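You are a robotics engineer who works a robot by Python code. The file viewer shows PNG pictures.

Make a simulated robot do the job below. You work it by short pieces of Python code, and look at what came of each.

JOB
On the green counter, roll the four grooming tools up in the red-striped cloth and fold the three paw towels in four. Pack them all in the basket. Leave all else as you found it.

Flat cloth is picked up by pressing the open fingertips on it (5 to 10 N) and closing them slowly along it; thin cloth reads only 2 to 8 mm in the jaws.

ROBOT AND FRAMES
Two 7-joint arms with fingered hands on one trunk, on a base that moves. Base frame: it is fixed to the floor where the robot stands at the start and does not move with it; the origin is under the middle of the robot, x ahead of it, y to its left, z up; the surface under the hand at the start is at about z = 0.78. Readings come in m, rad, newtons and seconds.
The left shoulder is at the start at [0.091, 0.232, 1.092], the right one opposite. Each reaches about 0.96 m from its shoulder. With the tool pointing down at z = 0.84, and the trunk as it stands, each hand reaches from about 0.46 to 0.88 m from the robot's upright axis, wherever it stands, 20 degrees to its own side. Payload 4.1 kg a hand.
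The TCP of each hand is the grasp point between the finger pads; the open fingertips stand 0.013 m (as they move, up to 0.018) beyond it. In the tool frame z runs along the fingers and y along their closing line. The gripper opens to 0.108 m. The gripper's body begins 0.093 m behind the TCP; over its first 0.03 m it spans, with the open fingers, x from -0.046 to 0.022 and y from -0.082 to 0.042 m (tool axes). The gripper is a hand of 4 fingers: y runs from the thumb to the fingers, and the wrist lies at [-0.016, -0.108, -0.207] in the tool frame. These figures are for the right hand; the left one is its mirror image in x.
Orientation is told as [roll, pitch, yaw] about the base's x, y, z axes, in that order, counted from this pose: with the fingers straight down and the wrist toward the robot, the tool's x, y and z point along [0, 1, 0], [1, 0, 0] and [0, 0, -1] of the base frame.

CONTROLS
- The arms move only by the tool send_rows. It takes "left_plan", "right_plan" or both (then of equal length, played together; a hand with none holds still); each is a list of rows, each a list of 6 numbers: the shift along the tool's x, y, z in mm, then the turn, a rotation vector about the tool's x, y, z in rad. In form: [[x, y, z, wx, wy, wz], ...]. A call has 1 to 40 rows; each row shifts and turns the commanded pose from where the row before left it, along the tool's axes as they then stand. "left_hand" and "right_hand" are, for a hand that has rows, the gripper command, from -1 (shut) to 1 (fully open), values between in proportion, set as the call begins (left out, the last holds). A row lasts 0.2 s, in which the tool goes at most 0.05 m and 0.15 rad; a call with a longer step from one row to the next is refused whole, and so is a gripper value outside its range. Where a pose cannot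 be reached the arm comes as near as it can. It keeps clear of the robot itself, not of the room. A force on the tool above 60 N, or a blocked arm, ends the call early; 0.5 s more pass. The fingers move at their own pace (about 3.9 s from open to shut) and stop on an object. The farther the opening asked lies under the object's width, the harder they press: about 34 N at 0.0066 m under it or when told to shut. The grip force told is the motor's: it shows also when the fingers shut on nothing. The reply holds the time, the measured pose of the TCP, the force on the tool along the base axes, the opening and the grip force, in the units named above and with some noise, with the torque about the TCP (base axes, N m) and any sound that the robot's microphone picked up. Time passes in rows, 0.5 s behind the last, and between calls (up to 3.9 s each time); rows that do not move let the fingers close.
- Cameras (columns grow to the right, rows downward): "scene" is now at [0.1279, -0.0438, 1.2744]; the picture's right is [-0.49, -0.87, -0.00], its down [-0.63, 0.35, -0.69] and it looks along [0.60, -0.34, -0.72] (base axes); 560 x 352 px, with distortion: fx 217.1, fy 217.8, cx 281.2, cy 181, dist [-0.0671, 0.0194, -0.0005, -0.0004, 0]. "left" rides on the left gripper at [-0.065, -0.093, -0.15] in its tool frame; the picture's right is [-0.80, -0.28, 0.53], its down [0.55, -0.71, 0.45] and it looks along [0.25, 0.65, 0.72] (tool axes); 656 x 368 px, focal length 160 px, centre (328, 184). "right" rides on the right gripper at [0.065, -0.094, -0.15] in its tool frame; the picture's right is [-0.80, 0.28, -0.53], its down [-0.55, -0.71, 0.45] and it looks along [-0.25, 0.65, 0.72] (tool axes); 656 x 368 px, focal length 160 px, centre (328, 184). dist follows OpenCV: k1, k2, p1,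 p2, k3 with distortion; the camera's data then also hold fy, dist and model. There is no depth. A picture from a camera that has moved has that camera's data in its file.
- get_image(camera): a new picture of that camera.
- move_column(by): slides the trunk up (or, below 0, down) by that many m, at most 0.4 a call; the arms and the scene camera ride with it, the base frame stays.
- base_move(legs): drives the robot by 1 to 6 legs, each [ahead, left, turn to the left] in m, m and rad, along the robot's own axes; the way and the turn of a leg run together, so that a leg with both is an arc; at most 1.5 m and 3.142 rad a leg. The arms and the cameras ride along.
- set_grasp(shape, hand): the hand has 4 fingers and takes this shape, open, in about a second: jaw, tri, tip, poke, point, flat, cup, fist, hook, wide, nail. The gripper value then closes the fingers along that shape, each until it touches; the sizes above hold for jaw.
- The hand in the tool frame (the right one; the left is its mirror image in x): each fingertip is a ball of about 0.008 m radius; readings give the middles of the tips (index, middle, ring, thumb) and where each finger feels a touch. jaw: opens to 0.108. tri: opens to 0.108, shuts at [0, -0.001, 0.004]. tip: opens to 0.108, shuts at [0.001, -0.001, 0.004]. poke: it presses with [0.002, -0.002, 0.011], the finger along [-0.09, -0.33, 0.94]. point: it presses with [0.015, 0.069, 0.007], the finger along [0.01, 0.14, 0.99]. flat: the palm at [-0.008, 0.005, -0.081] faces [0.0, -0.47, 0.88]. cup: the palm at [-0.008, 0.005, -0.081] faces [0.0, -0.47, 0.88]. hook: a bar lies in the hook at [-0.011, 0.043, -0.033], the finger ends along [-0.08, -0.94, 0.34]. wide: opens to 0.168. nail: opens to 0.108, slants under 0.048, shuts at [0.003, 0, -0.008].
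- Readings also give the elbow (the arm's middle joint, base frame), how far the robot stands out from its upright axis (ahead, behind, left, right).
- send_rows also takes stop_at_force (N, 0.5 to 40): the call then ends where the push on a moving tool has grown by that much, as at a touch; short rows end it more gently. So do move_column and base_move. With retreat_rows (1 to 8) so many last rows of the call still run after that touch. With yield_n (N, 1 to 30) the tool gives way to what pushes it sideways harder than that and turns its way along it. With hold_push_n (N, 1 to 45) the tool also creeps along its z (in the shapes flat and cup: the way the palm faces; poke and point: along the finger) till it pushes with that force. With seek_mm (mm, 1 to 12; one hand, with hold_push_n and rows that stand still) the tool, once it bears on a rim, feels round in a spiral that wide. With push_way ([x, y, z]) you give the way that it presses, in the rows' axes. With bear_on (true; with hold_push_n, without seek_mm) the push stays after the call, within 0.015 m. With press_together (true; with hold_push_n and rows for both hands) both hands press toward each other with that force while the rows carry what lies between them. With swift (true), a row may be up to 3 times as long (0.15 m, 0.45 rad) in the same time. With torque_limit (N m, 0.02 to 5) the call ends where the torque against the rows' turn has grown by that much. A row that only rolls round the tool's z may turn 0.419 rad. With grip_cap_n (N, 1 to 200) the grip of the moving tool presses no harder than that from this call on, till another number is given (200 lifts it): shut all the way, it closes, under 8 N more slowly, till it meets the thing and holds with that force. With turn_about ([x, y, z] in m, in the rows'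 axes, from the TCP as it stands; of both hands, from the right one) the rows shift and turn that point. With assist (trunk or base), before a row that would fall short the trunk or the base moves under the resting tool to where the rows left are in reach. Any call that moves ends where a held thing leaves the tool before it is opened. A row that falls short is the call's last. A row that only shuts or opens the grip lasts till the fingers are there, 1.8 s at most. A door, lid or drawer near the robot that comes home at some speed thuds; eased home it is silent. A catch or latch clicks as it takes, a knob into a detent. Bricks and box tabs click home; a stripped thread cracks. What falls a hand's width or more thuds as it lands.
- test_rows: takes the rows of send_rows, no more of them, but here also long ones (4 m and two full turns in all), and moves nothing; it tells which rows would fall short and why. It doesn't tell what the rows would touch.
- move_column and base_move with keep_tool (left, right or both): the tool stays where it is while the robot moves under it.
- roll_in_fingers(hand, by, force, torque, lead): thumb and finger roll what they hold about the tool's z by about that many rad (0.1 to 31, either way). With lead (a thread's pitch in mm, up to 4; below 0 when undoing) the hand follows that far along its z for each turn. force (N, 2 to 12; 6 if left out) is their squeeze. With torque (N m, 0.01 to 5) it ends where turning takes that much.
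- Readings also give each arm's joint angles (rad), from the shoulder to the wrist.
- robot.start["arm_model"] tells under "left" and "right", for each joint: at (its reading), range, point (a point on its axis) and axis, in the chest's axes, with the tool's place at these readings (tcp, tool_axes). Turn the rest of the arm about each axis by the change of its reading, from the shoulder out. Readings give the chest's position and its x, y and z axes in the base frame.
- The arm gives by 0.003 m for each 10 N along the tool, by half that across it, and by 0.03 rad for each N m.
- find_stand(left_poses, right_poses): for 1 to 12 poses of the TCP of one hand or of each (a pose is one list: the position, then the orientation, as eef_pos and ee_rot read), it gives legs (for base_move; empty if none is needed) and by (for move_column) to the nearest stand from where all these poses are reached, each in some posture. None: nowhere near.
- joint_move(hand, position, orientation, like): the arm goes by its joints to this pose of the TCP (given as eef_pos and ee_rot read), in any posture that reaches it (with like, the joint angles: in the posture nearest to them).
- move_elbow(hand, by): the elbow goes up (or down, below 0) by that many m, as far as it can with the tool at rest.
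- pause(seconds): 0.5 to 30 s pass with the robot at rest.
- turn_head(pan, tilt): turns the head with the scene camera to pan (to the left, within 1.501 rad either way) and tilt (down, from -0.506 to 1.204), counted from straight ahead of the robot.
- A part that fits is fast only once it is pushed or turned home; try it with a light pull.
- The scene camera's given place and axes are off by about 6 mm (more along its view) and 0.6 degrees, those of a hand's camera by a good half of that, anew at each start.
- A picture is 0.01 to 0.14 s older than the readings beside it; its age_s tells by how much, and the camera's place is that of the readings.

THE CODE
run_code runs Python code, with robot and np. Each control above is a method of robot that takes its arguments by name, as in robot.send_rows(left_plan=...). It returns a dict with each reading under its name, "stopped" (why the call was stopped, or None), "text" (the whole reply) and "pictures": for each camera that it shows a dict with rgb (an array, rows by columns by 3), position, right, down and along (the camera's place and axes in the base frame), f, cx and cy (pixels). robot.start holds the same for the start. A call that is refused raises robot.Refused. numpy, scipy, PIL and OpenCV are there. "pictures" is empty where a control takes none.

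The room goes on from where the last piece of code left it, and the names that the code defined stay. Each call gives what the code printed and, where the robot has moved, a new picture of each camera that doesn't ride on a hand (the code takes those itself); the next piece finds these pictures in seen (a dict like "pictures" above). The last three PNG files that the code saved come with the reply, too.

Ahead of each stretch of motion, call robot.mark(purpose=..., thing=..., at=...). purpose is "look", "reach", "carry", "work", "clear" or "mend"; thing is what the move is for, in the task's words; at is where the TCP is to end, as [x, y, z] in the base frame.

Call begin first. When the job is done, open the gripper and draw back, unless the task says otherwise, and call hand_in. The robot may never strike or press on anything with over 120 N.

Request:
begin()

```text
The code runs in /workdir/runs/start0.
time: 0.0
left_eef_pos: [0.6214, -0.0329, 1.0168]
left_ee_rot: [0.003, -0.002, 0.0]
left_wrist_force: [0.0, 0.0, 0.0]
left_moment: [0.0, 0.0, 0.0]
left_grip_width: 0.1076
left_grip_force: 0.0
left_shape: jaw
left_fingertips: [[-0.0087, 0.061, 0.0038], [0.0102, 0.0622, 0.0042], [0.0278, 0.0619, 0.0002], [0.0074, -0.0616, 0.0029]]
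left_joint angles: [1.77, 0.665, -1.19, 1.581, -1.908, 1.545, -1.859]
left_elbow: [0.45, 0.311, 1.205]
right_eef_pos: [0.4259, -0.4746, 0.9073]
right_ee_rot: [-0.002, 0.0, 0.004]
right_wrist_force: [0.0, 0.0, 0.0]
right_moment: [0.0, 0.0, 0.0]
right_grip_width: 0.108
right_grip_force: 0.0
right_shape: jaw
right_fingertips: [[0.0093, 0.0607, 0.0041], [-0.0102, 0.0626, 0.0035], [-0.0277, 0.0621, 0.0003], [-0.0062, -0.0612, 0.0017]]
right_joint angles: [1.342, 2.166, -1.552, 2.143, -1.532, 0.665, -2.813]
right_elbow: [0.012, -0.587, 1.213]
trunk travel left (down, up): [-0.574, 0.366]
robot x, y, heading: [-0.0008, -0.0018, 0.001]
stands out: [0.7, 0.29, 0.38, 0.66]
chest position: [0.0034, -0.002, 1.0671]
chest axes: [[1.0, 0.0, -0.0032], [0.0, 1.0, 0.0019], [0.0032, -0.0019, 1.0]]
head pan, tilt: [-0.511, 0.803]
at 0 s; pictures: scene
```

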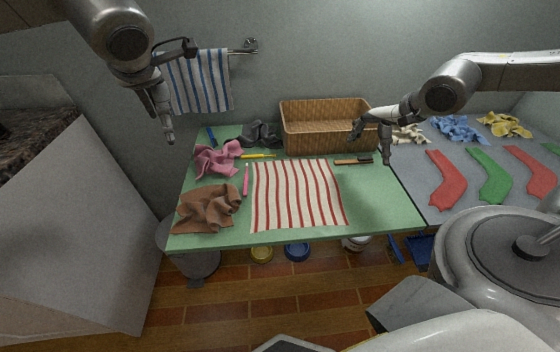

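```python
import numpy as np, cv2, json
from PIL import Image
print(robot.start.keys())
for k,v in robot.start.items():
    if k not in ('pictures','text'): print(k, v)
p=robot.start['pictures']['scene']
print({k:v for k,v in p.items() if k!='rgb'})
def save(name,rgb,scale=1,crop=None):
    im=Image.fromarray(np.asarray(rgb).astype(np.uint8))
    if crop: im=im.crop(crop)
    if scale!=1: im=im.resize((int(im.width*scale),int(im.height*scale)),Image.LANCZOS)
    im.save(name)
save('scene0.png',p['rgb'],4,(140,70,460,280))
L=robot.get_image(camera='left'); R=robot.get_image(camera='right')
print(L.keys())
```

```text
dict_keys(['stopped', 'text', 'time', 'left_eef_pos', 'left_ee_rot', 'left_wrist_force', 'left_moment', 'left_grip_width', 'left_grip_force', 'left_shape', 'left_fingertips', 'left_joint angles', 'left_elbow', 'right_eef_pos', 'right_ee_rot', 'right_wrist_force', 'right_moment', 'right_grip_width', 'right_grip_force', 'right_shape', 'right_fingertips', 'right_joint angles', 'right_elbow', 'trunk travel left (down, up)', 'robot x, y, heading', 'stands out', 'chest position', 'chest axes', 'head pan, tilt', 'pictures', 'arm_model'])
stopped None
time 0.0
left_eef_pos [0.6214, -0.0329, 1.0168]
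left_ee_rot [0.003, -0.002, 0.0]
left_wrist_force [0.0, 0.0, 0.0]
left_moment [0.0, 0.0, 0.0]
left_grip_width 0.1076
left_grip_force 0.0
left_shape jaw
left_fingertips [[-0.0087, 0.061, 0.0038], [0.0102, 0.0622, 0.0042], [0.0278, 0.0619, 0.0002], [0.0074, -0.0616, 0.0029]]
left_joint angles [1.77, 0.665, -1.19, 1.581, -1.908, 1.545, -1.859]
left_elbow [0.45, 0.311, 1.205]
right_eef_pos [0.4259, -0.4746, 0.9073]
right_ee_rot [-0.002, 0.0, 0.004]
right_wrist_force [0.0, 0.0, 0.0]
right_moment [0.0, 0.0, 0.0]
right_grip_width 0.108
right_grip_force 0.0
right_shape jaw
right_fingertips [[0.0093, 0.0607, 0.0041], [-0.0102, 0.0626, 0.0035], [-0.0277, 0.0621, 0.0003], [-0.0062, -0.0612, 0.0017]]
right_joint angles [1.342, 2.166, -1.552, 2.143, -1.532, 0.665, -2.813]
right_elbow [0.012, -0.587, 1.213]
trunk travel left (down, up) [-0.574, 0.366]
robot x, y, heading [-0.0008, -0.0018, 0.001]
stands out [0.7, 0.29, 0.38, 0.66]
chest position [0.0034, -0.002, 1.0671]
chest axes [[1.0, 0.0, -0.0032], [0.0, 1.0, 0.0019], [0.0032, -0.0019, 1.0]]
head pan, tilt [-0.511, 0.803]
arm_model {'left': {'at': [1.76907, 0.66514, -1.19066, 1.58162, -1.90799, 1.54479, -1.85912], 'range': [[-1.15192, 2.96706], [-0.40143, 2.56563], [-2.56563, 2.56563], [0.03491, 2.51327], [-2.86234, 2.86234], [-2.00713, 2.00713], [-3.00197, 3.00197]], 'point': [[0.0666, 0.1677, 0.0002], [0.0878, 0.2336, 0.025], [0.1929, 0.2666, 0.0576], [0.446, 0.3135, 0.1386], [0.5005, 0.221, 0.1637], [0.5051, -0.0127, 0.1601], [0.5385, -0.0127, 0.1164]], 'axis': [[0.0009, -0.9559, -0.2937], [-0.2, -0.288, 0.9365], [-0.9149, -0.2872, -0.2837], [0.3158, -0.0715, -0.9461], [-0.2416, 0.9582, -0.1531], [0.7614, 0.285, 0.5823], [-0.6077, 0.0007, 0.7942]], 'slides': [False, False, False, False, False, False, False], 'tcp': [0.6149, -0.0291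, -0.046], 'tool_axes': [[0.0, 1.0, -0.0009], [1.0, 0.0, 0.0073], [0.0073, -0.0009, -1.0]]}, 'right': {'at': [1.34268, 2.16595, -1.55212, 2.14326, -1.53275, 0.66584, -2.81277], 'range': [[-1.15192, 2.96706], [-0.40143, 2.56563], [-2.56563, 2.56563], [0.03491, 2.51327], [-2.86234, 2.86234], [-2.00713, 2.00713], [-3.00197, 3.00197]], 'point': [[0.0666, -0.1636, 0.0008], [0.0877, -0.2322, 0.0171], [0.055, -0.3349, 0.0569], [0.0083, -0.5851, 0.1466], [0.1162, -0.5933, 0.1254], [0.3106, -0.4866, 0.0513], [0.3439, -0.4867, 0.0076]], 'axis': [[-0.001, -0.9548, 0.2973], [-0.2232, -0.2896, -0.9308], [-0.2844, -0.8939, 0.3464], [0.2057, 0.296, 0.9328], [0.9412, 0.2013, -0.2714], [-0.2601, 0.9443, -0.2015], [0.6069, -0.0025, -0.7948]], 'slides': [False, False, False, False, False, False, False], 'tcp': [0.42, -0.4712, -0.155], 'tool_axes': [[-0.0036, 1.0, -0.0058], [1.0, 0.0036, 0.0064], [0.0064, -0.0058, -1.0]]}}
{'position': array([ 0.1279, -0.0438,  1.2744]), 'right': array([-4.888e-01, -8.724e-01, -1.000e-04]), 'down': array([-0.6298,  0.3529, -0.692 ]), 'along': array([ 0.6037, -0.3381, -0.7219]), 'f': 217.1, 'cx': 281.2, 'cy': 181.0, 'fy': 217.8, 'dist': array([-0.0671,  0.0194, -0.0005, -0.0004,  0.    ]), 'model': 'radial', 'age_s': 0.034}
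dict_keys(['stopped', 'text', 'taken', 'pictures'])
at 0 s; pictures: scene0.png
```

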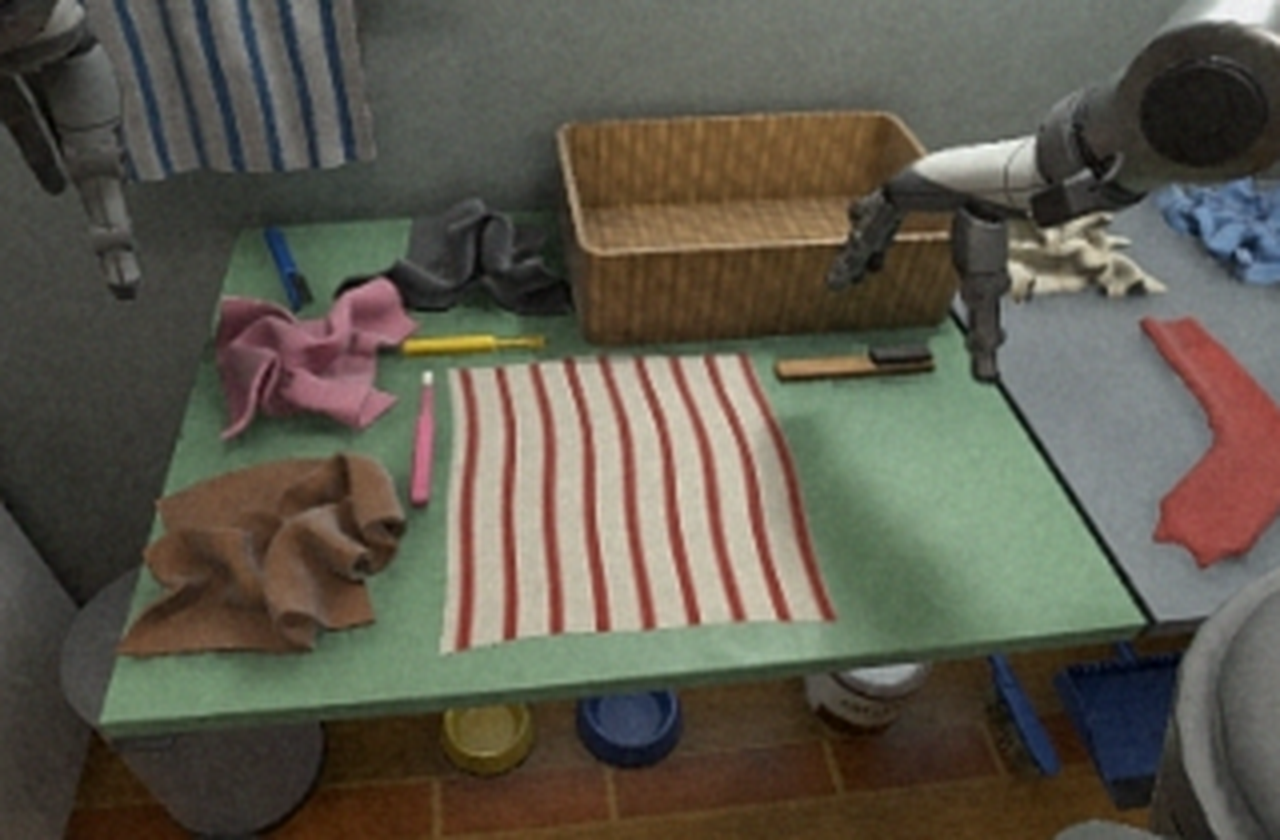

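```python
import pickle
def cam(c):
    return robot.get_image(camera=c)['pictures'][c]
def proj(p,P):
    P=np.asarray(P,float); d=P-np.asarray(p['position'])
    X=d@np.asarray(p['right']); Y=d@np.asarray(p['down']); Z=d@np.asarray(p['along'])
    Z=np.where(Z<1e-3,1e-3,Z)
    x=X/Z;y=Y/Z
    if 'dist' in p and p['dist'] is not None:
        k1,k2,p1,p2,k3=p['dist']; r2=x*x+y*y
        s=1+k1*r2+k2*r2*r2+k3*r2**3
        x,y=x*s+2*p1*x*y+p2*(r2+2*x*x), y*s+p1*(r2+2*y*y)+2*p2*x*y
    return np.stack([p['cx']+p['f']*x,p['cy']+p.get('fy',p['f'])*y],-1)
def ray(p,u,v):
    K=np.array([[p['f'],0,p['cx']],[0,p.get('fy',p['f']),p['cy']],[0,0,1.]])
    d=np.asarray(p['dist'],float) if 'dist' in p else np.zeros(5)
    x,y=cv2.undistortPoints(np.array([[[u,v]]],float),K,d)[0,0]
    r=np.asarray(p['along'])+x*np.asarray(p['right'])+y*np.asarray(p['down'])
    return r/np.linalg.norm(r)
def unp(p,u,v,z=0.78):
    r=ray(p,u,v); o=np.asarray(p['position']); return o+r*(z-o[2])/r[2]
def tri(obs):
    A=np.zeros((3,3));b=np.zeros(3)
    for p,u,v in obs:
        r=ray(p,u,v);M=np.eye(3)-np.outer(r,r);A+=M;b+=M@np.asarray(p['position'])
    P=np.linalg.solve(A,b)
    return P,[np.round(proj(p,P)-[u,v],1) for p,u,v in obs]
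pl=L['pictures']['left'];pr=R['pictures']['right'];ps=cam('scene')
for q in (pl,pr): print({k:v for k,v in q.items() if k!='rgb'})
save('l.png',pl['rgb'],2);save('r.png',pr['rgb'],2)
for nm,(u,v) in dict(fl=(100,722),fr=(1146,622),bl=(240,230),c1=(441,652),c2=(838,619),c3=(747,354),c4=(447,369)).items():
    print(nm,unp(p,140+u/4,70+v/4))
```

```text
{'position': array([ 0.5275, -0.0993,  1.1661]), 'right': array([-0.2814, -0.7954, -0.5369]), 'down': array([-0.7055,  0.5507, -0.446 ]), 'along': array([ 0.6504,  0.2532, -0.7161]), 'f': 160.3, 'cx': 328.0, 'cy': 184.0, 'age_s': 0.038}
{'position': array([ 0.3327, -0.4087,  1.0586]), 'right': array([ 0.2862, -0.7965,  0.5325]), 'down': array([-0.7028, -0.5523, -0.4483]), 'along': array([ 0.6512, -0.2459, -0.7179]), 'f': 160.3, 'cx': 328.0, 'cy': 184.0, 'age_s': 0.03}
fl [0.47495276 0.08948733 0.78      ]
fr [ 0.20381445 -0.5370988   0.78      ]
bl [ 0.97796988 -0.12968969  0.78      ]
c1 [ 0.4188343  -0.11528012  0.78      ]
c2 [ 0.31172246 -0.35550083  0.78      ]
c3 [ 0.558314   -0.46842176  0.78      ]
c4 [ 0.66871042 -0.2304475   0.78      ]
at 0 s; pictures: l.png, r.png
```

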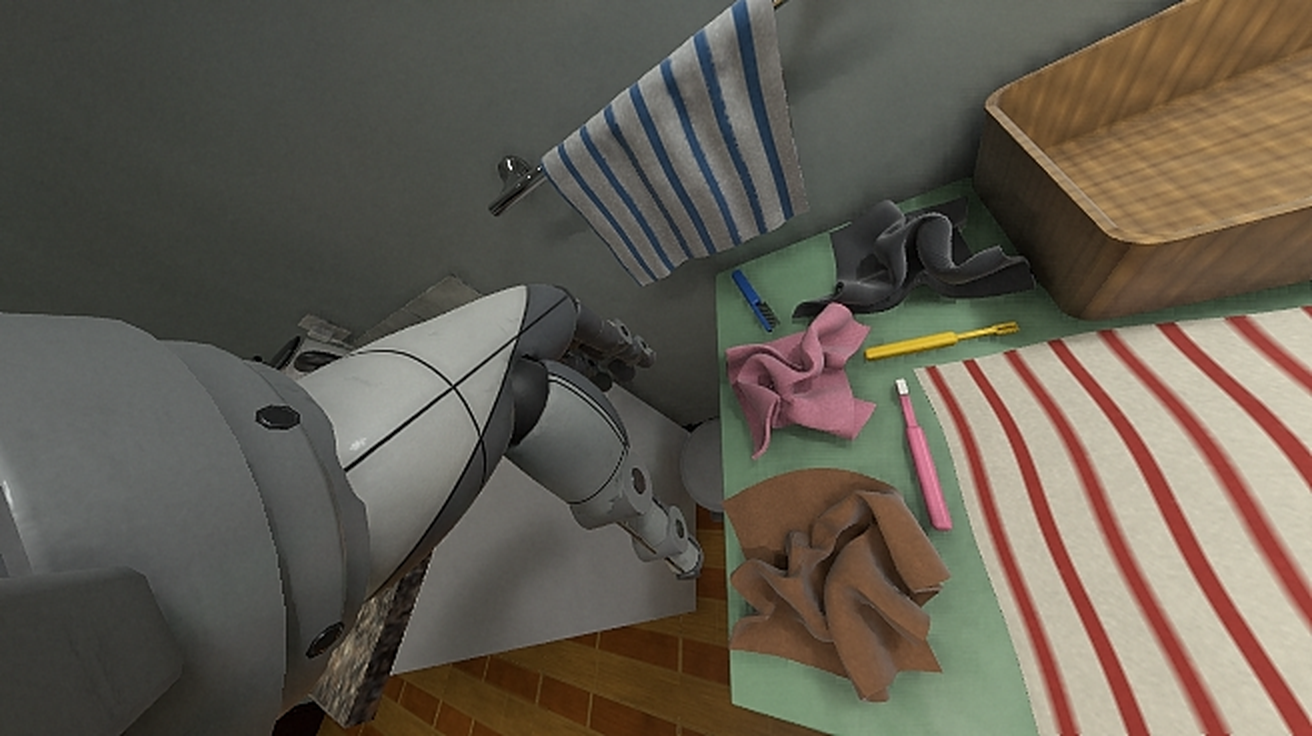

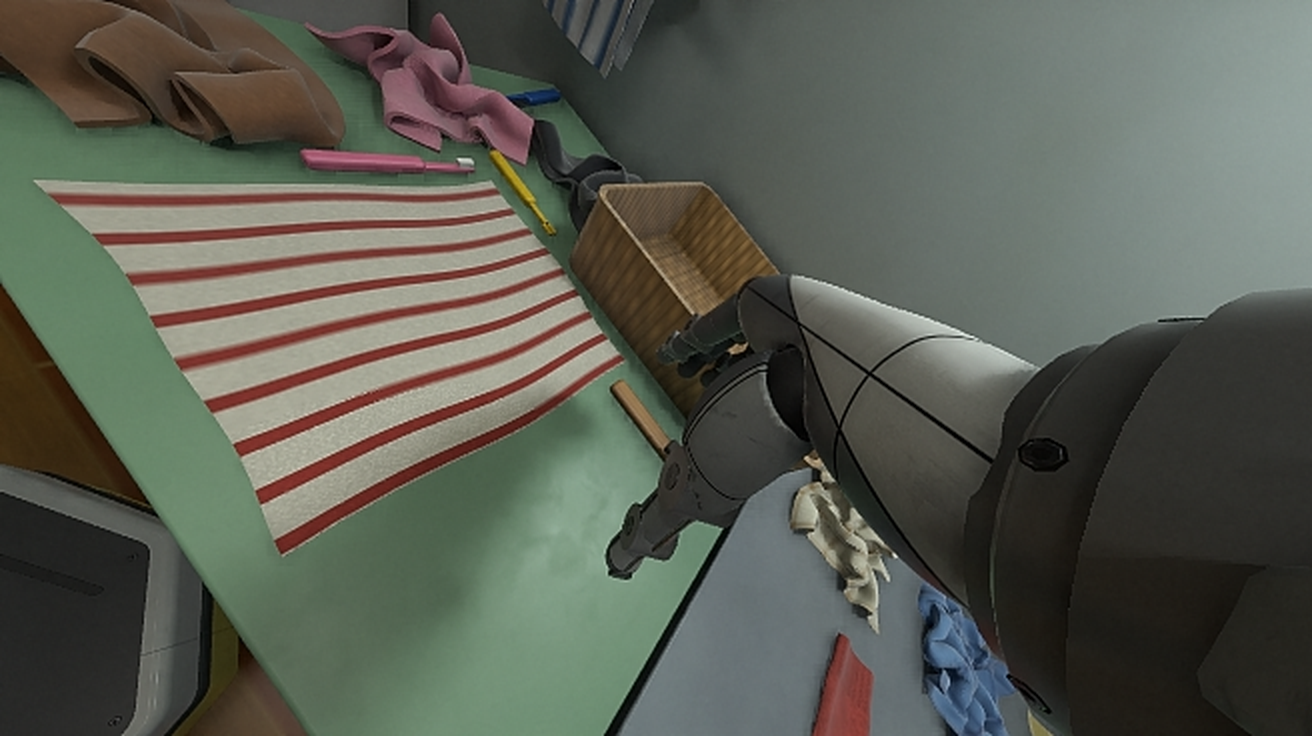

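```python
ps0=ps; pl0=pl; pr0=pr
S=lambda u,v:(p,140+u/4-0.375,70+v/4-0.375)
Lh=lambda u,v:(pl0,u/2-0.25,v/2-0.25)
Rh=lambda u,v:(pr0,u/2-0.25,v/2-0.25)
print('c1',tri([S(441,652),Rh(34,181)]))
print('c2',tri([S(838,619),Rh(281,556)]))
print('c3',tri([S(747,354),Rh(624,361)]))
print('c4',tri([S(447,369),Rh(495,181),Lh(914,368)]))
print('fl',tri([S(100,722),Lh(732,703)]))
print('bl',tri([S(240,230),Lh(716,273),Rh(556,85)]))
print('basket rim FL',tri([S(583,250),Lh(1120,236),Rh(603,187)]))
print('basket rim BL',tri([S(560,127),Lh(989,101),Rh(706,184)]))
TH=-0.408
def mkframe(th):
    return np.array([[np.cos(th),-np.sin(th),0],[np.sin(th),np.cos(th),0],[0,0,1]])
RT=mkframe(TH)
def W(a,b=None,z=None):
    v=np.asarray(a,float) if b is None else np.array([a,b,z],float)
    return v@RT.T
def T(P): return np.asarray(P,float)@RT
def top(p,name=None,ar=(0.35,1.0),br=(-0.47,0.33),z=0.78,s=1500,grid=0.05,pts=None,img=None):
    H=int((ar[1]-ar[0])*s);Wd=int((br[1]-br[0])*s)
    a=ar[1]-np.arange(H)/s;b=br[1]-np.arange(Wd)/s
    A,B=np.meshgrid(a,b,indexing='ij')
    P=np.stack([A,B,np.full_like(A,z)],-1)@RT.T
    uv=proj(p,P).astype(np.float32)
    src=np.asarray(p['rgb'] if img is None else img).astype(np.uint8)
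    im=cv2.remap(src,uv[...,0],uv[...,1],cv2.INTER_CUBIC)
    d=P-np.asarray(p['position']); cosang=(d@np.asarray(p['along']))/np.linalg.norm(d,axis=-1)
    im[cosang<0.3]=0
    im=np.ascontiguousarray(im)
    if grid:
        ov=im.copy()
        for x in np.arange(np.ceil(ar[0]/grid)*grid,ar[1],grid):
            y=int(round((ar[1]-x)*s)); cv2.line(ov,(0,y),(Wd,y),(255,255,255),1)
        for x in np.arange(np.ceil(br[0]/grid)*grid,br[1],grid):
            y=int(round((br[1]-x)*s)); cv2.line(ov,(y,0),(y,H),(255,255,255),1)
        im=cv2.addWeighted(im,0.8,ov,0.2,0)
        for x in np.arange(np.ceil(ar[0]/grid)*grid,ar[1],grid):
            y=int(round((ar[1]-x)*s)); cv2.putText(im,'%.2f'%x,(2,y+4),0,0.42,(255,255,0),1,cv2.LINE_AA)
        for x in np.arange(np.ceil(br[0]/grid)*grid,br[1],grid):
            y=int(round((br[1]-x)*s)); cv2.putText(im,'%.2f'%x,(y-18,12),0,0.42,(255,255,0),1,cv2.LINE_AA)
    if pts is not None:
        for q in pts: cv2.circle(im,(int((br[1]-q[1])*s),int((ar[1]-q[0])*s)),4,(0,255,255),1,cv2.LINE_AA)
    if name: Image.fromarray(im).save(name)
    return im
def avg(c,n=6):
    q=cam(c); acc=np.asarray(q['rgb'],float)
    for i in range(n-1): acc+=cam(c)['rgb']
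    q=dict(q); q['rgb']=(acc/n).round().astype(np.uint8); return q
ps=avg('scene')
top(ps,'t_s.png');top(pl,'t_l.png');top(pr,'t_r.png');
```

```text
c1 (array([ 0.42158717, -0.11368434,  0.78541323]), [array([-0.9, -1.3]), array([-2.4,  2.8])])
c2 (array([ 0.31345216, -0.34892645,  0.78787845]), [array([-1.3, -0.7]), array([-1.5,  4. ])])
c3 (array([ 0.55639099, -0.46254747,  0.7883041 ]), [array([-0.3, -0.6]), array([-0.6,  0.9])])
c4 (array([ 0.67034373, -0.2292267 ,  0.78567949]), [array([-0.3, -1. ]), array([-1.9,  1.4]), array([ 0.2, -1. ])])
fl (array([0.48171233, 0.09262838, 0.77292263]), [array([-0.3,  0. ]), array([ 0.3, -0. ])])
bl (array([ 0.98678986, -0.13229467,  0.78156783]), [array([ 0.3, -1.1]), array([-0.4, -0.6]), array([-1.7,  1.2])])
basket rim FL (array([ 0.64370128, -0.34577622,  0.88210868]), [array([-0.7, -1. ]), array([ 2.1, -1.2]), array([-1.4,  1.7])])
basket rim BL (array([ 0.8298916 , -0.42969843,  0.8836996 ]), [array([-0.1,  0.1]), array([ 1.2, -3.2]), array([-1.5,  0.8])])
at 0 s; pictures: t_s.png, t_l.png, t_r.png
```

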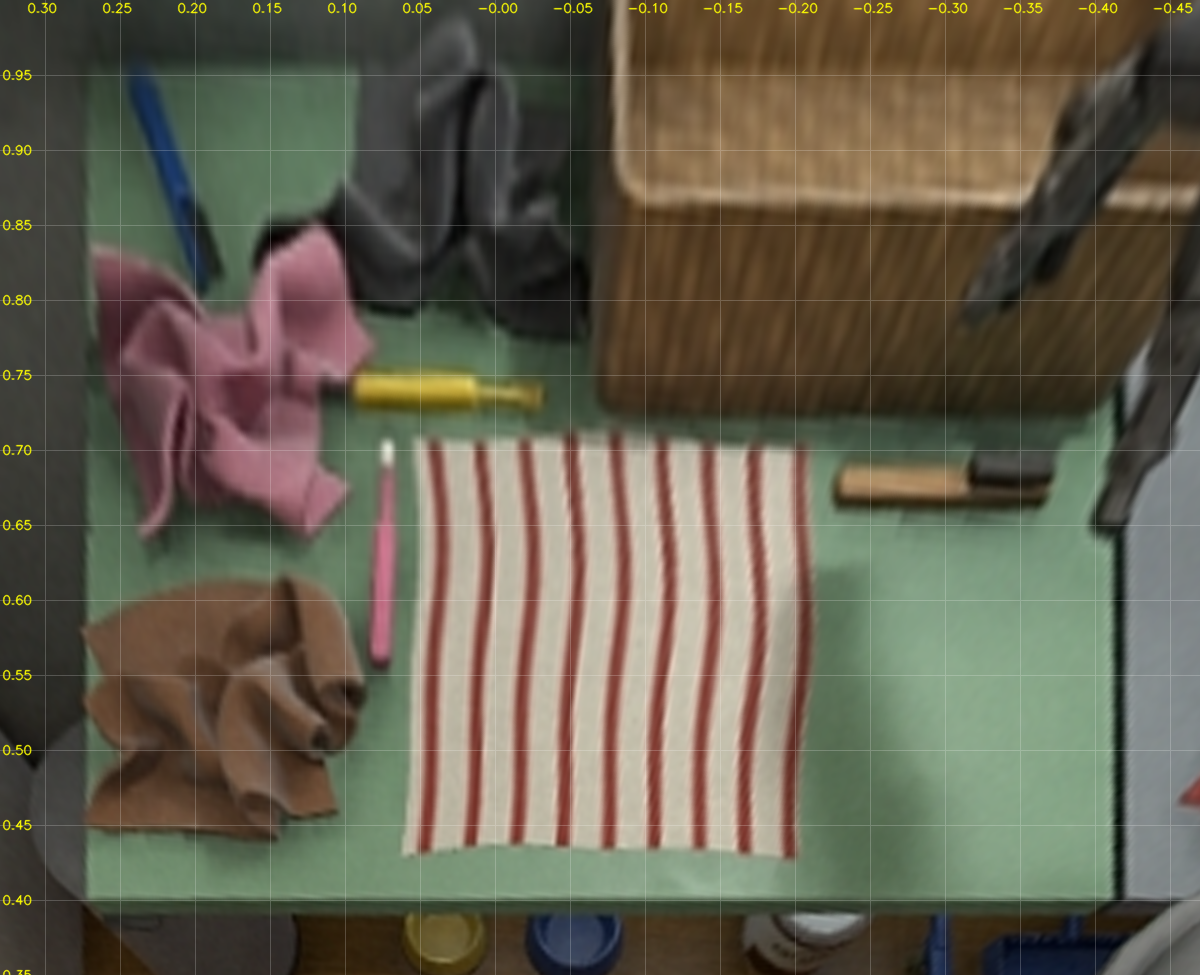

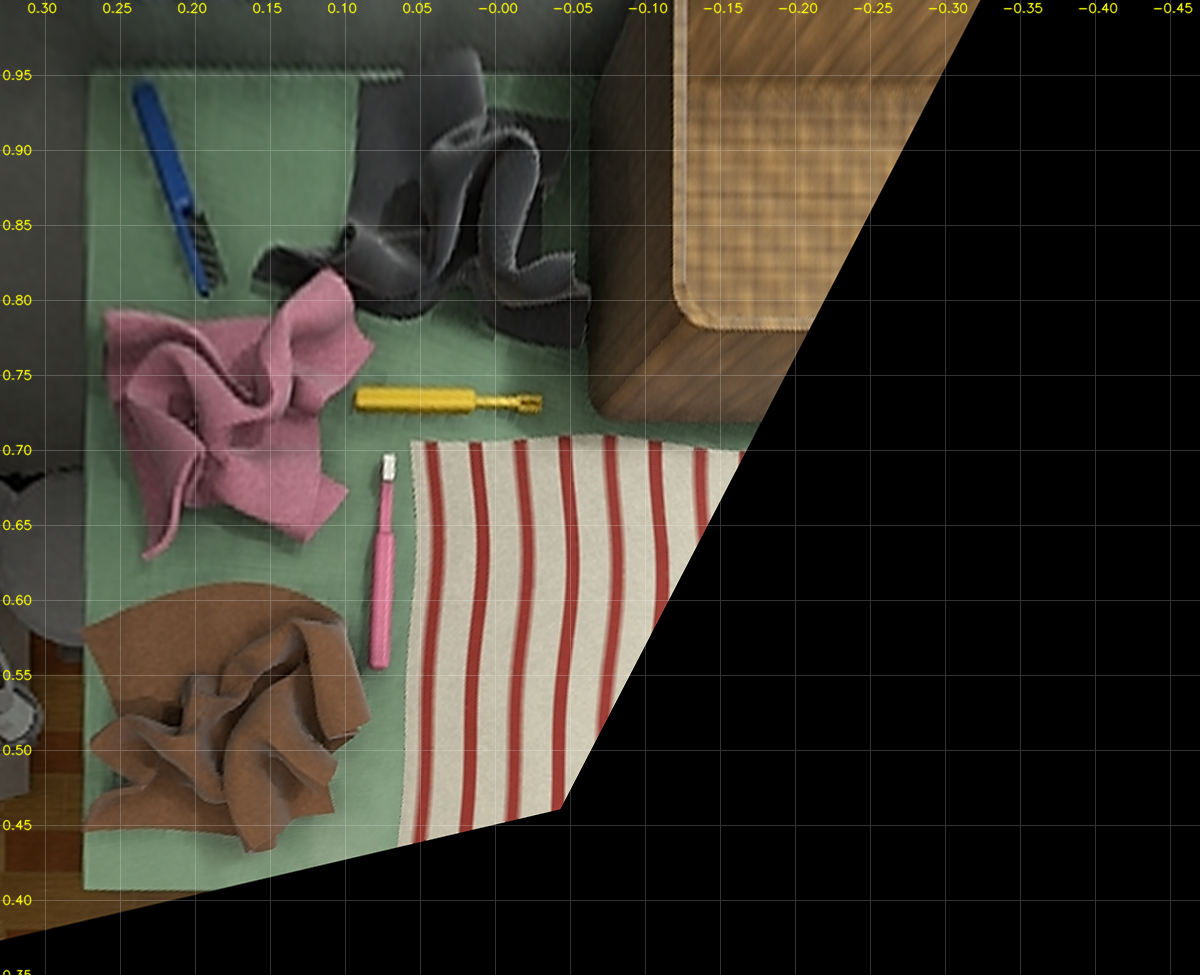

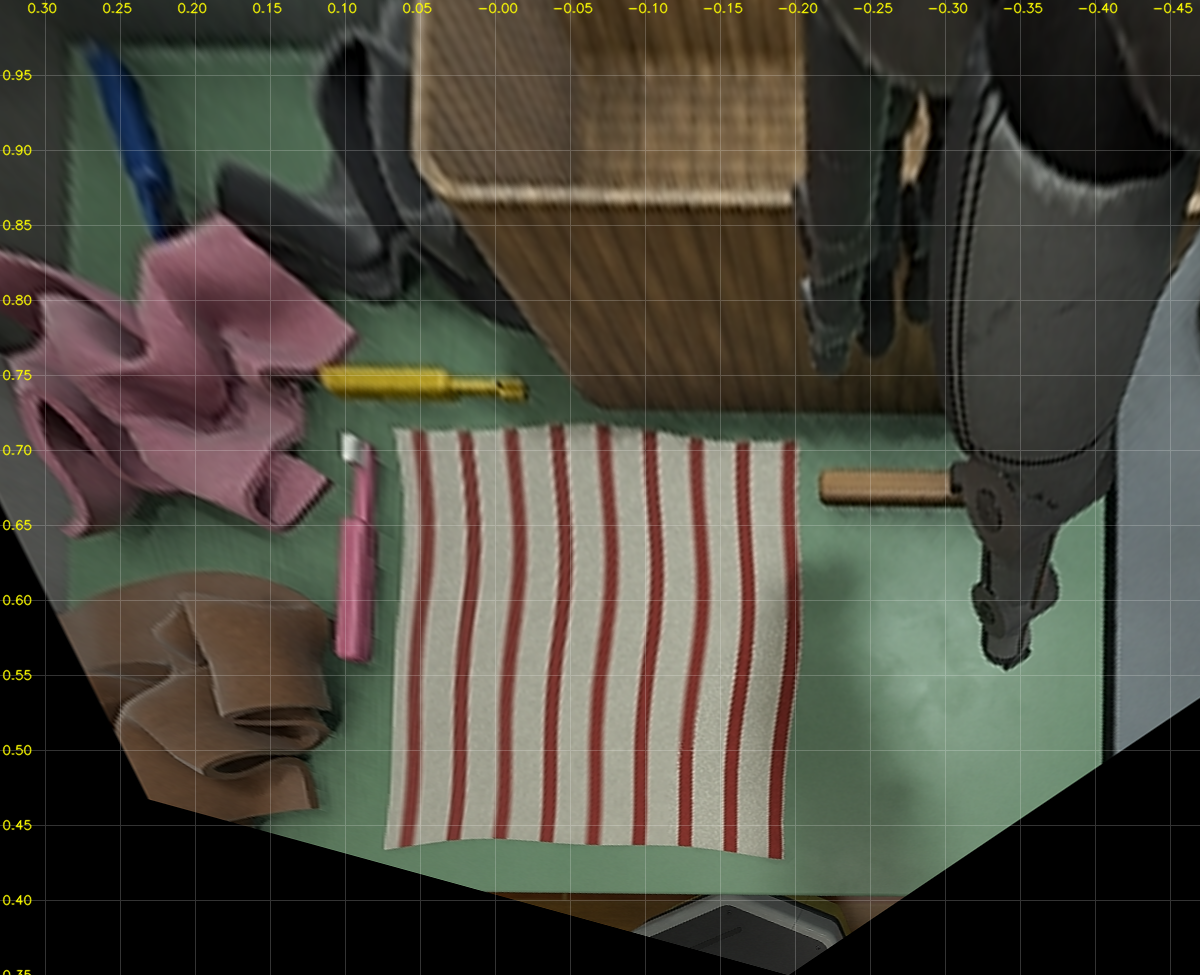

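```python
save('s_rail.png',ps['rgb'],6,(130,20,300,170))
save('l_rail.png',pl['rgb'],5,(230,0,450,180))
save('s_full.png',ps['rgb'],2.4)
from scipy.spatial.transform import Rotation as Ro
R0=np.array([[0,1,0],[1,0,0],[0,0,-1.]])
def rpy2R(r): return Ro.from_euler('xyz',r).as_matrix()@R0
def R2rpy(Rm): return Ro.from_matrix(Rm@R0.T).as_euler('xyz')
AM=robot.start['arm_model']
def fk(h,q,full=False):
    m=AM[h]; Rm=np.eye(3); t=np.zeros(3); pts=[];axs=[]
    for i in range(7):
        ax=np.array(m['axis'][i]);ax/=np.linalg.norm(ax);pt=np.array(m['point'][i])
        pts.append(Rm@pt+t);axs.append(Rm@ax)
        Ri=Ro.from_rotvec(ax*(q[i]-m['at'][i])).as_matrix()
        t=Rm@(pt-Ri@pt)+t; Rm=Rm@Ri
    P=Rm@np.array(m['tcp'])+t; Rt=Rm@np.array(m['tool_axes']).T
    return (P,Rt,np.array(pts),np.array(axs)) if full else (P,Rt)
for h in ('left','right'):
    P,Rt=fk(h,robot.start[h+'_joint angles']); C=np.array(robot.start['chest axes']).T
    print(C@P+robot.start['chest position'],R2rpy(C@Rt))
print(robot.test_rows(left_plan=[[0,-100,100,0,0,0]]))
```

```text
[ 0.61825535 -0.03126697  1.01984559] [ 0.0003189  -0.00504333  0.00020984]
[ 0.42295188 -0.47291147  0.90983611] [-0.00321511 -0.00338948  0.00330292]
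{'stopped': None, 'text': 'every row is in reach\nleft fingertips at the last pose, as now bent (base frame): [[0.581, -0.041, 0.914], [0.582, -0.022, 0.914], [0.582, -0.004, 0.918], [0.459, -0.025, 0.915]]', 'every row is in reach': '', 'left fingertips at the last pose, as now bent (base frame)': [[0.581, -0.041, 0.914], [0.582, -0.022, 0.914], [0.582, -0.004, 0.918], [0.459, -0.025, 0.915]], 'pictures': {}}
at 0 s; pictures: scene, s_rail.png, l_rail.png, s_full.png
```

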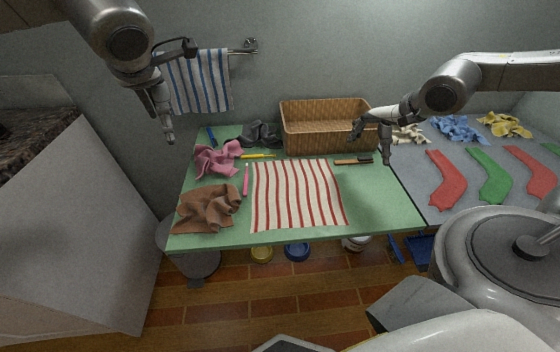

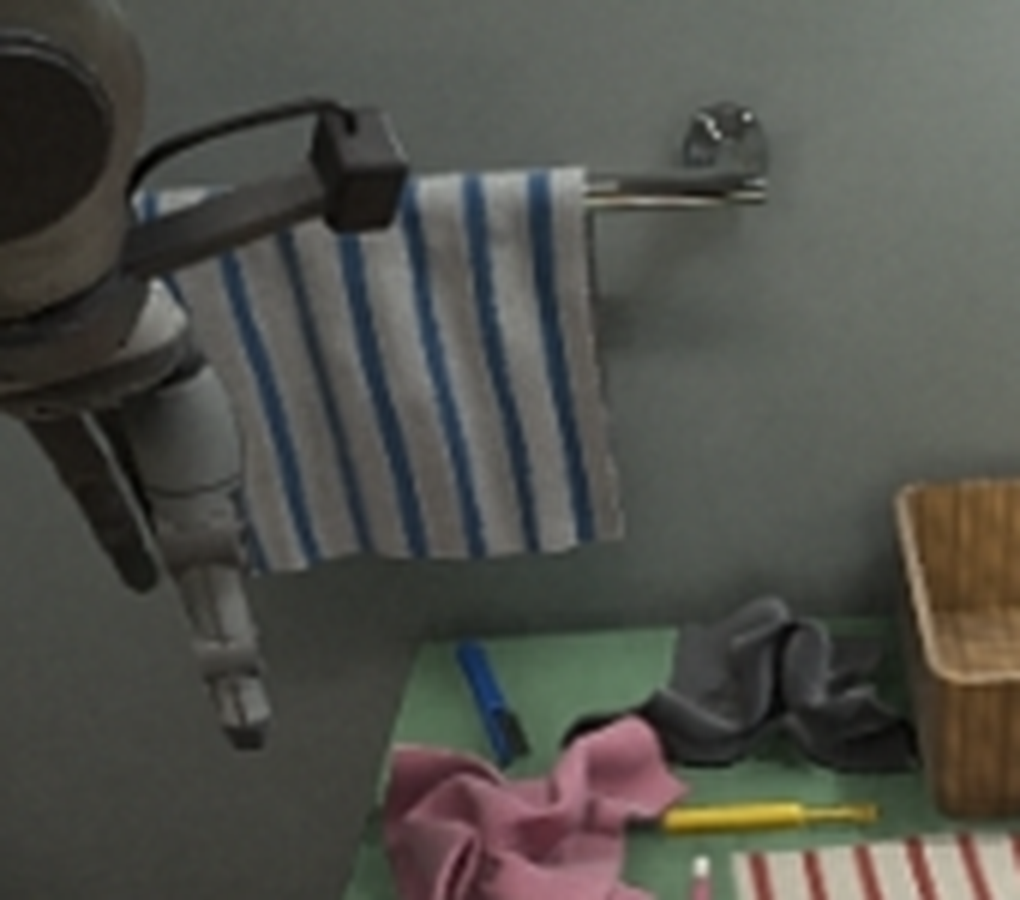

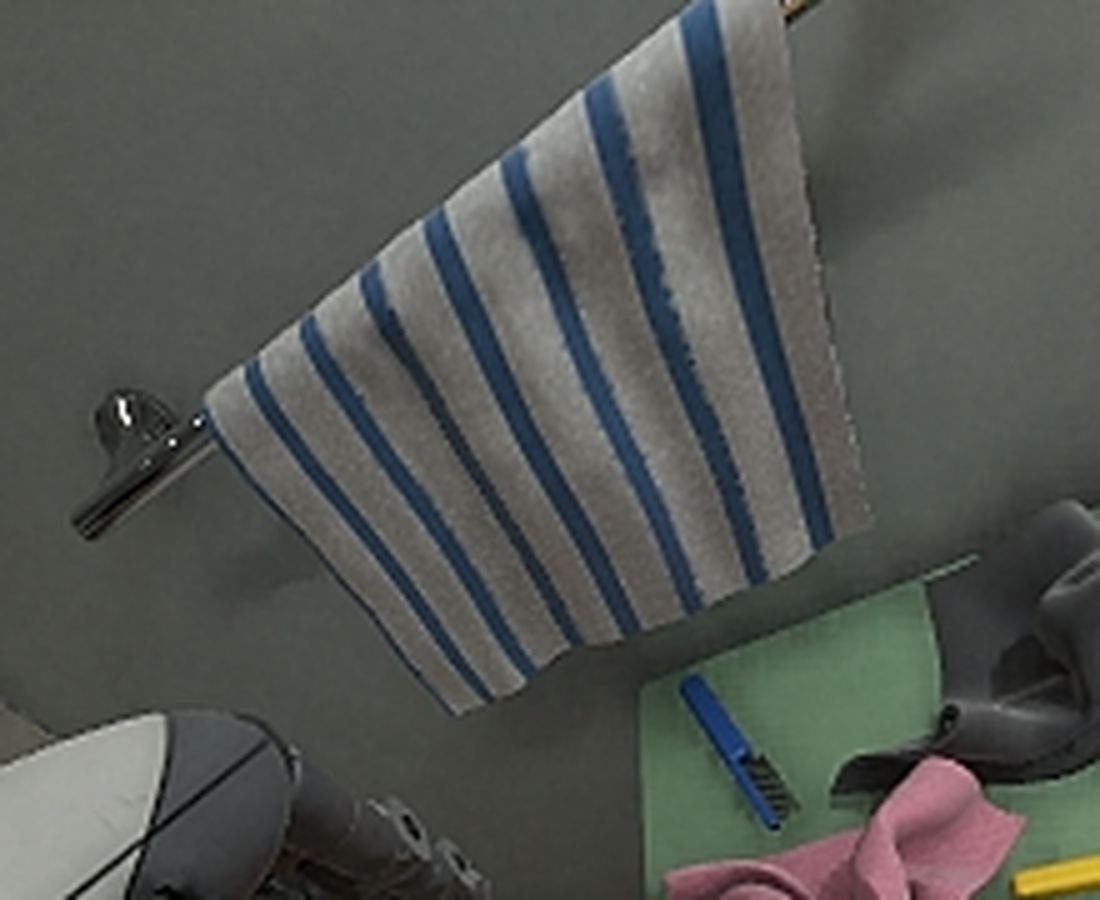

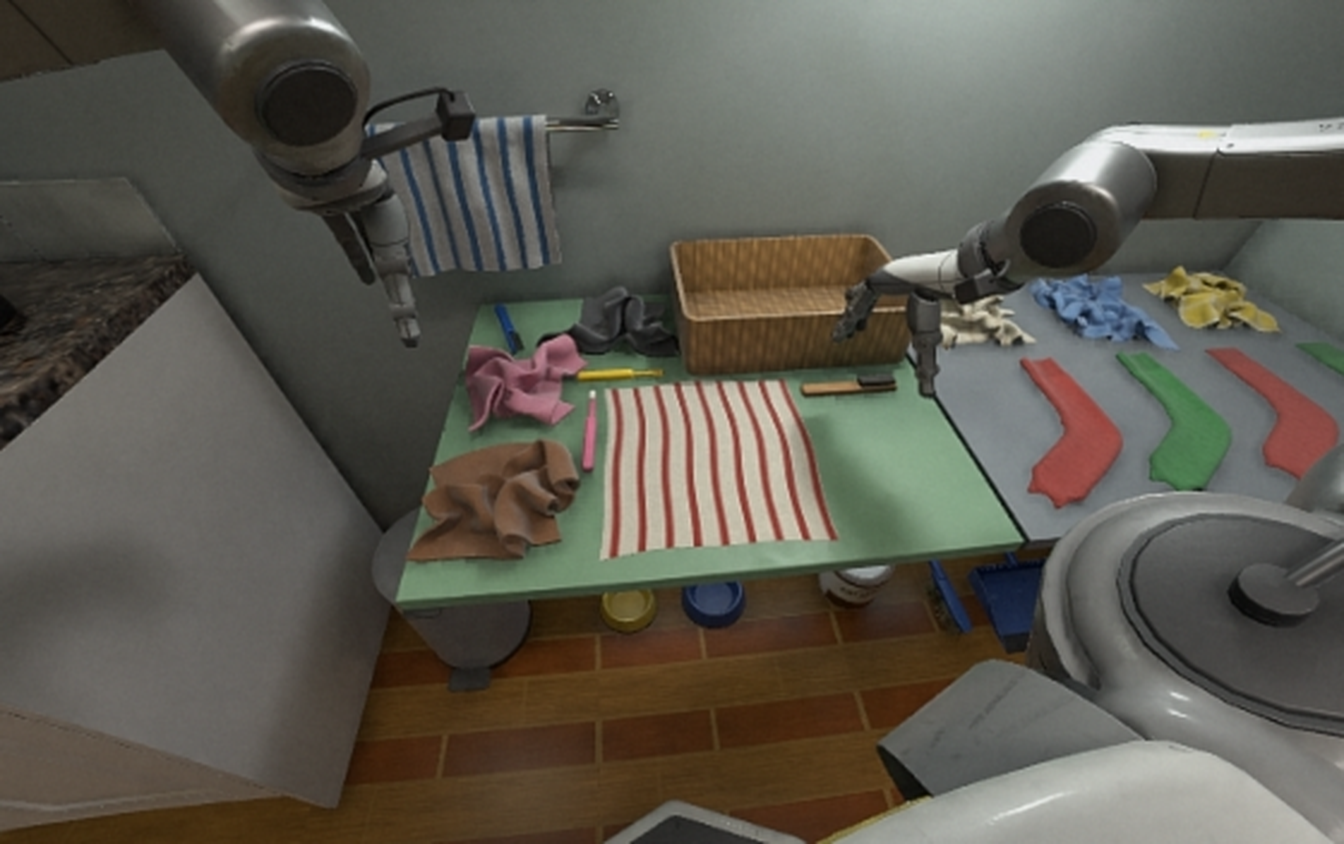

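```python
def cz(pic,x0,y0,s): return lambda u,v:(pic,x0+(u+.5)/s-.5,y0+(v+.5)/s-.5)
s_=cz(ps,130,20,6); l_=cz(pl,230,0,5)
for nm,o in dict(low_r=[s_(622,537),l_(872,523)],low_s1=[s_(585,541),l_(822,545)],low_s6=[s_(310,560),l_(525,680)],rail=[s_(590,197),l_(790,10)]).items():
    P,e=tri(o);print(nm,T(P).round(3),e)
print('kitchen',T(unp(ps,335/2.4,808/2.4,0.0)),T(unp(ps,195/2.4,275/2.4,0.9)), T(unp(ps,470/2.4,688/2.4,0.02)),T(unp(ps,627/2.4,630/2.4,0.0)))
print('base',T(unp(ps,672/2.4,802/2.4,0.25)))
from scipy.optimize import least_squares
def ik(h,P,Rm,q0,wreg=1e-3):
    m=AM[h];lo,hi=np.array(m['range']).T
    q0=np.clip(q0,lo+1e-3,hi-1e-3)
    def f(q):
        p_,R_=fk(h,q); return np.r_[p_-P,0.2*Ro.from_matrix(R_@Rm.T).as_rotvec(),wreg*(q-q0)]
    def J(q):
        p_,R_,pts,axs=fk(h,q,True)
        return np.r_[np.cross(axs,p_-pts).T,0.2*axs.T,wreg*np.eye(7)]
    r=least_squares(f,q0,jac=J,bounds=(lo,hi),max_nfev=60)
    return r.x,np.linalg.norm(r.fun[:6])
def Rtab(yaw=0,fwd=0,side=0):
    # degrees; yaw about vertical (table frame); fwd>0: fingers point toward tool +y; side: lean about tool y
    return Ro.from_euler('z',yaw,degrees=True).as_matrix()@Ro.from_euler('y',-fwd,degrees=True).as_matrix()@Ro.from_euler('x',side,degrees=True).as_matrix()@R0
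def reach(h,Pt,Rt,stand,zc=1.067,q0=None):
    q0=np.array(robot.start[h+'_joint angles']) if q0 is None else q0
    Pc=np.array(Pt)-[stand[0]+0.004,stand[1],zc]
    return ik(h,Pc,Rt,q0)
qL=np.array(robot.start['left_joint angles']);qR=np.array(robot.start['right_joint angles'])
for st in [(0,-0.07),(0.05,-0.07),(0.1,-0.07)]:
    print(st)
    for nm,h,Pt,Rt in [('blue','left',(0.885,0.218,0.785),Rtab(-73)),('blue s20','left',(0.885,0.218,0.785),Rtab(-73,0,20)),('blue s-20','left',(0.885,0.218,0.785),Rtab(-73,0,-20)),('gray','left',(0.82,0.1,0.785),Rtab(0)),('near','left',(0.44,0.04,0.785),Rtab(0)),('near30','left',(0.44,0.04,0.785),Rtab(0,30)),('near-30','left',(0.44,0.04,0.785),Rtab(0,-30)),('near-yaw','left',(0.44,0.04,0.785),Rtab(-70)),('basket','right',(0.88,-0.25,0.8),Rtab(0,15))]:
        q,e=reach(h,Pt,Rt,st);print(' ',nm,round(e,4),q.round(2),(fk(h,q,True)[2][3]+[st[0],st[1],1.067]).round(2))
```

```text
low_r [0.875 0.11  0.891] [array([-0.2,  0.2]), array([ 0.3, -0.4])]
low_s1 [0.877 0.132 0.89 ] [array([-0.1,  0.1]), array([ 0.2, -0.2])]
low_s6 [0.866 0.292 0.895] [array([-0., -0.]), array([ 0., -0.])]
rail [0.887 0.099 1.072] [array([0.1, 1.5]), array([-0.7, -3.6])]
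kitchen [0.35898549 0.69447001 0.        ] [0.89534507 0.65899309 0.9       ] [0.57286097 0.44210011 0.02      ] [0.68717852 0.07462172 0.        ]
base [0.27508195 0.0008195  0.25      ]
(0, -0.07)
  blue 0.0535 [ 1.5   0.43 -2.48  0.12 -2.86 -1.15 -1.53] [0.47 0.21 1.05]
  blue s20 0.0079 [ 1.49  0.42 -2.46  0.12 -2.86 -1.03 -1.72] [0.47 0.21 1.04]
  blue s-20 0.0995 [ 1.5   0.45 -2.45  0.12 -2.86 -1.26 -1.35] [0.47 0.22 1.05]
  gray 0.0 [ 1.34  0.71 -1.27  1.   -2.    0.94 -2.45] [0.44 0.31 1.05]
  near 0.0 [ 1.32  0.9  -1.36  2.4  -2.35  1.61 -1.35] [0.41 0.37 1.07]
  near30 0.0001 [ 1.82  0.26 -2.18  2.51 -2.65  1.99 -0.31] [0.46 0.1  1.16]
  near-30 0.0 [ 1.32  0.93 -1.35  2.02 -1.77  1.41 -1.78] [0.41 0.38 1.07]
  near-yaw 0.0002 [ 1.74  1.11 -2.06  2.14 -1.68  0.27 -3.  ] [0.37 0.4  1.2 ]
  basket 0.0 [ 1.43  0.7  -1.5   0.93 -2.1   0.63 -2.24] [ 0.45 -0.43  1.08]
(0.05, -0.07)
  blue 0.0215 [ 1.5   0.45 -2.47  0.12 -2.86 -1.28 -1.52] [0.52 0.22 1.05]
  blue s20 0.0 [ 1.7   0.64 -2.44  0.76 -2.86 -0.72 -1.84] [0.51 0.26 1.15]
  blue s-20 0.068 [ 1.49  0.46 -2.44  0.12 -2.86 -1.39 -1.35] [0.52 0.22 1.05]
  gray 0.0 [ 1.34  0.82 -1.32  1.26 -2.06  0.98 -2.26] [0.48 0.34 1.06]
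  near 0.0005 [ 1.89  0.64 -1.97  2.51 -2.32  1.37 -0.7 ] [0.49 0.23 1.23]
  near30 0.0002 [ 2.09 -0.34 -2.37  2.51 -2.28  1.81  0.41] [ 0.4  -0.11  1.15]
  near-30 0.0 [ 1.33  0.94 -1.36  2.17 -1.8   1.43 -1.63] [0.45 0.38 1.07]
  near-yaw 0.0 [ 1.3   1.22 -1.51  2.31 -1.89  0.64 -2.9 ] [0.39 0.46 1.1 ]
  basket 0.0 [ 1.38  0.82 -1.41  1.23 -2.3   0.77 -2.06] [ 0.48 -0.48  1.08]
(0.1, -0.07)
  blue 0.0001 [ 1.64  0.58 -2.48  0.53 -2.86 -1.15 -1.59] [0.56 0.25 1.12]
  blue s20 0.0 [ 1.81  0.77 -2.43  1.1  -2.86 -0.54 -1.91] [0.53 0.29 1.2 ]
  blue s-20 0.0367 [ 1.48  0.47 -2.44  0.12 -2.86 -1.51 -1.35] [0.57 0.23 1.04]
  gray 0.0 [ 1.34  0.91 -1.35  1.49 -2.12  1.03 -2.1 ] [0.51 0.37 1.08]
  near 0.0235 [ 2.21  0.23 -2.16  2.51 -2.21  1.14 -0.25] [0.5  0.05 1.29]
  near30 0.0092 [ 1.95 -0.4  -2.28  2.51 -2.11  2.    0.44] [ 0.45 -0.12  1.1 ]
  near-30 0.0 [ 1.32  0.92 -1.37  2.31 -1.83  1.46 -1.47] [0.51 0.38 1.07]
  near-yaw 0.0 [ 1.38  1.22 -1.6   2.47 -2.1   0.66 -2.61] [0.44 0.45 1.12]
  basket 0.0 [ 1.33  0.91 -1.35  1.47 -2.41  0.9  -1.94] [ 0.51 -0.51  1.07]
at 0 s; pictures: none, as the robot has not moved
```

```python
keys=[('blue','left',(0.86,0.21,0.787),Rtab(-73,0,30)),('gray','left',(0.82,0.1,0.79),Rtab(0)),('nearL','left',(0.44,0.02,0.79),Rtab(0)),('nearL20','left',(0.44,0.02,0.79),Rtab(0,20)),('nearLy','left',(0.44,0.02,0.79),Rtab(-45)),('nearLy90','left',(0.44,0.02,0.79),Rtab(-90)),('pink','left',(0.62,0.075,0.79),Rtab(-90)),('b-40','left',(0.52,0.0,0.80),Rtab(0,-40)),('b+40','left',(0.52,0.0,0.80),Rtab(0,40)),('brownL','left',(0.45,0.25,0.79),Rtab(0)),('brownR','right',(0.46,0.11,0.79),Rtab(45)),('basket','right',(0.885,-0.23,0.8),Rtab(0,10)),('basket90','right',(0.80,-0.15,0.8),Rtab(90,0)),('high','left',(0.55,0.05,1.06),Rtab(0,30))]
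def margin(h,q):
    lo,hi=np.array(AM[h]['range']).T; m=np.minimum(q-lo,hi-q); return m.min(),int(m.argmin())+1
qn=np.array([1.35,0.95,-1.4,1.9,-2.0,1.2,-1.8])
for a0,zc in [(0,1.067),(0,1.15),(0.03,1.15),(0.03,1.22),(-0.03,1.1)]:
    print(a0,zc,end=': ')
    for nm,h,Pt,Rt in keys:
        q,e=reach(h,Pt,Rt,(a0,-0.07),zc,qn); m=margin(h,q)
        print('%s %s%.2f(j%d)'%(nm,'' if e<0.002 else 'X%.3f '%e,m[0],m[1]),end=' | ')
    print()
print(robot.find_stand(left_poses=[list(W(P))+list(R2rpy(RT@Rt)) for nm,h,P,Rt in keys if h=='left'][:9],right_poses=[list(W(P))+list(R2rpy(RT@Rt)) for nm,h,P,Rt in keys if h=='right'])['text'])
```

```text
0 1.067: blue 0.00(j5) | gray 0.56(j7) | nearL 0.14(j4) | nearL20 0.00(j4) | nearLy 0.21(j4) | nearLy90 0.16(j5) | pink 0.00(j5) | b-40 0.54(j6) | b+40 0.00(j5) | brownL 0.13(j4) | brownR 0.66(j5) | basket 0.54(j7) | basket90 X0.008 0.00(j5) | high 0.17(j4) | 
0 1.15: blue 0.00(j5) | gray 0.57(j7) | nearL 0.21(j4) | nearL20 0.00(j5) | nearLy 0.27(j4) | nearLy90 0.18(j5) | pink 0.00(j5) | b-40 0.64(j6) | b+40 0.00(j5) | brownL 0.19(j4) | brownR 0.50(j5) | basket 0.53(j7) | basket90 X0.017 0.00(j5) | high 0.09(j4) | 
0.03 1.15: blue 0.00(j5) | gray 0.72(j7) | nearL 0.13(j4) | nearL20 0.00(j5) | nearLy 0.18(j4) | nearLy90 0.23(j5) | pink 0.00(j5) | b-40 0.65(j6) | b+40 0.00(j6) | brownL 0.10(j4) | brownR 0.45(j5) | basket 0.70(j5) | basket90 0.00(j5) | high 0.01(j4) | 
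0.03 1.22: blue 0.00(j5) | gray 0.71(j7) | nearL 0.10(j5) | nearL20 0.00(j5) | nearLy 0.20(j5) | nearLy90 0.20(j5) | pink 0.00(j5) | b-40 0.73(j6) | b+40 0.00(j6) | brownL 0.03(j5) | brownR 0.33(j5) | basket 0.67(j5) | basket90 X0.010 0.00(j5) | high 0.00(j4) | 
-0.03 1.1: blue 0.00(j5) | gray 0.42(j7) | nearL 0.24(j4) | nearL20 0.00(j5) | nearLy 0.32(j4) | nearLy90 0.12(j5) | pink 0.00(j5) | b-40 0.56(j6) | b+40 0.00(j5) | brownL 0.24(j4) | brownR 0.63(j5) | basket 0.29(j7) | basket90 X0.030 0.00(j5) | high 0.22(j4) | 
legs: [[0.225, -0.15, 0.0]]
by: 0.2
at 0 s; pictures: scene
```

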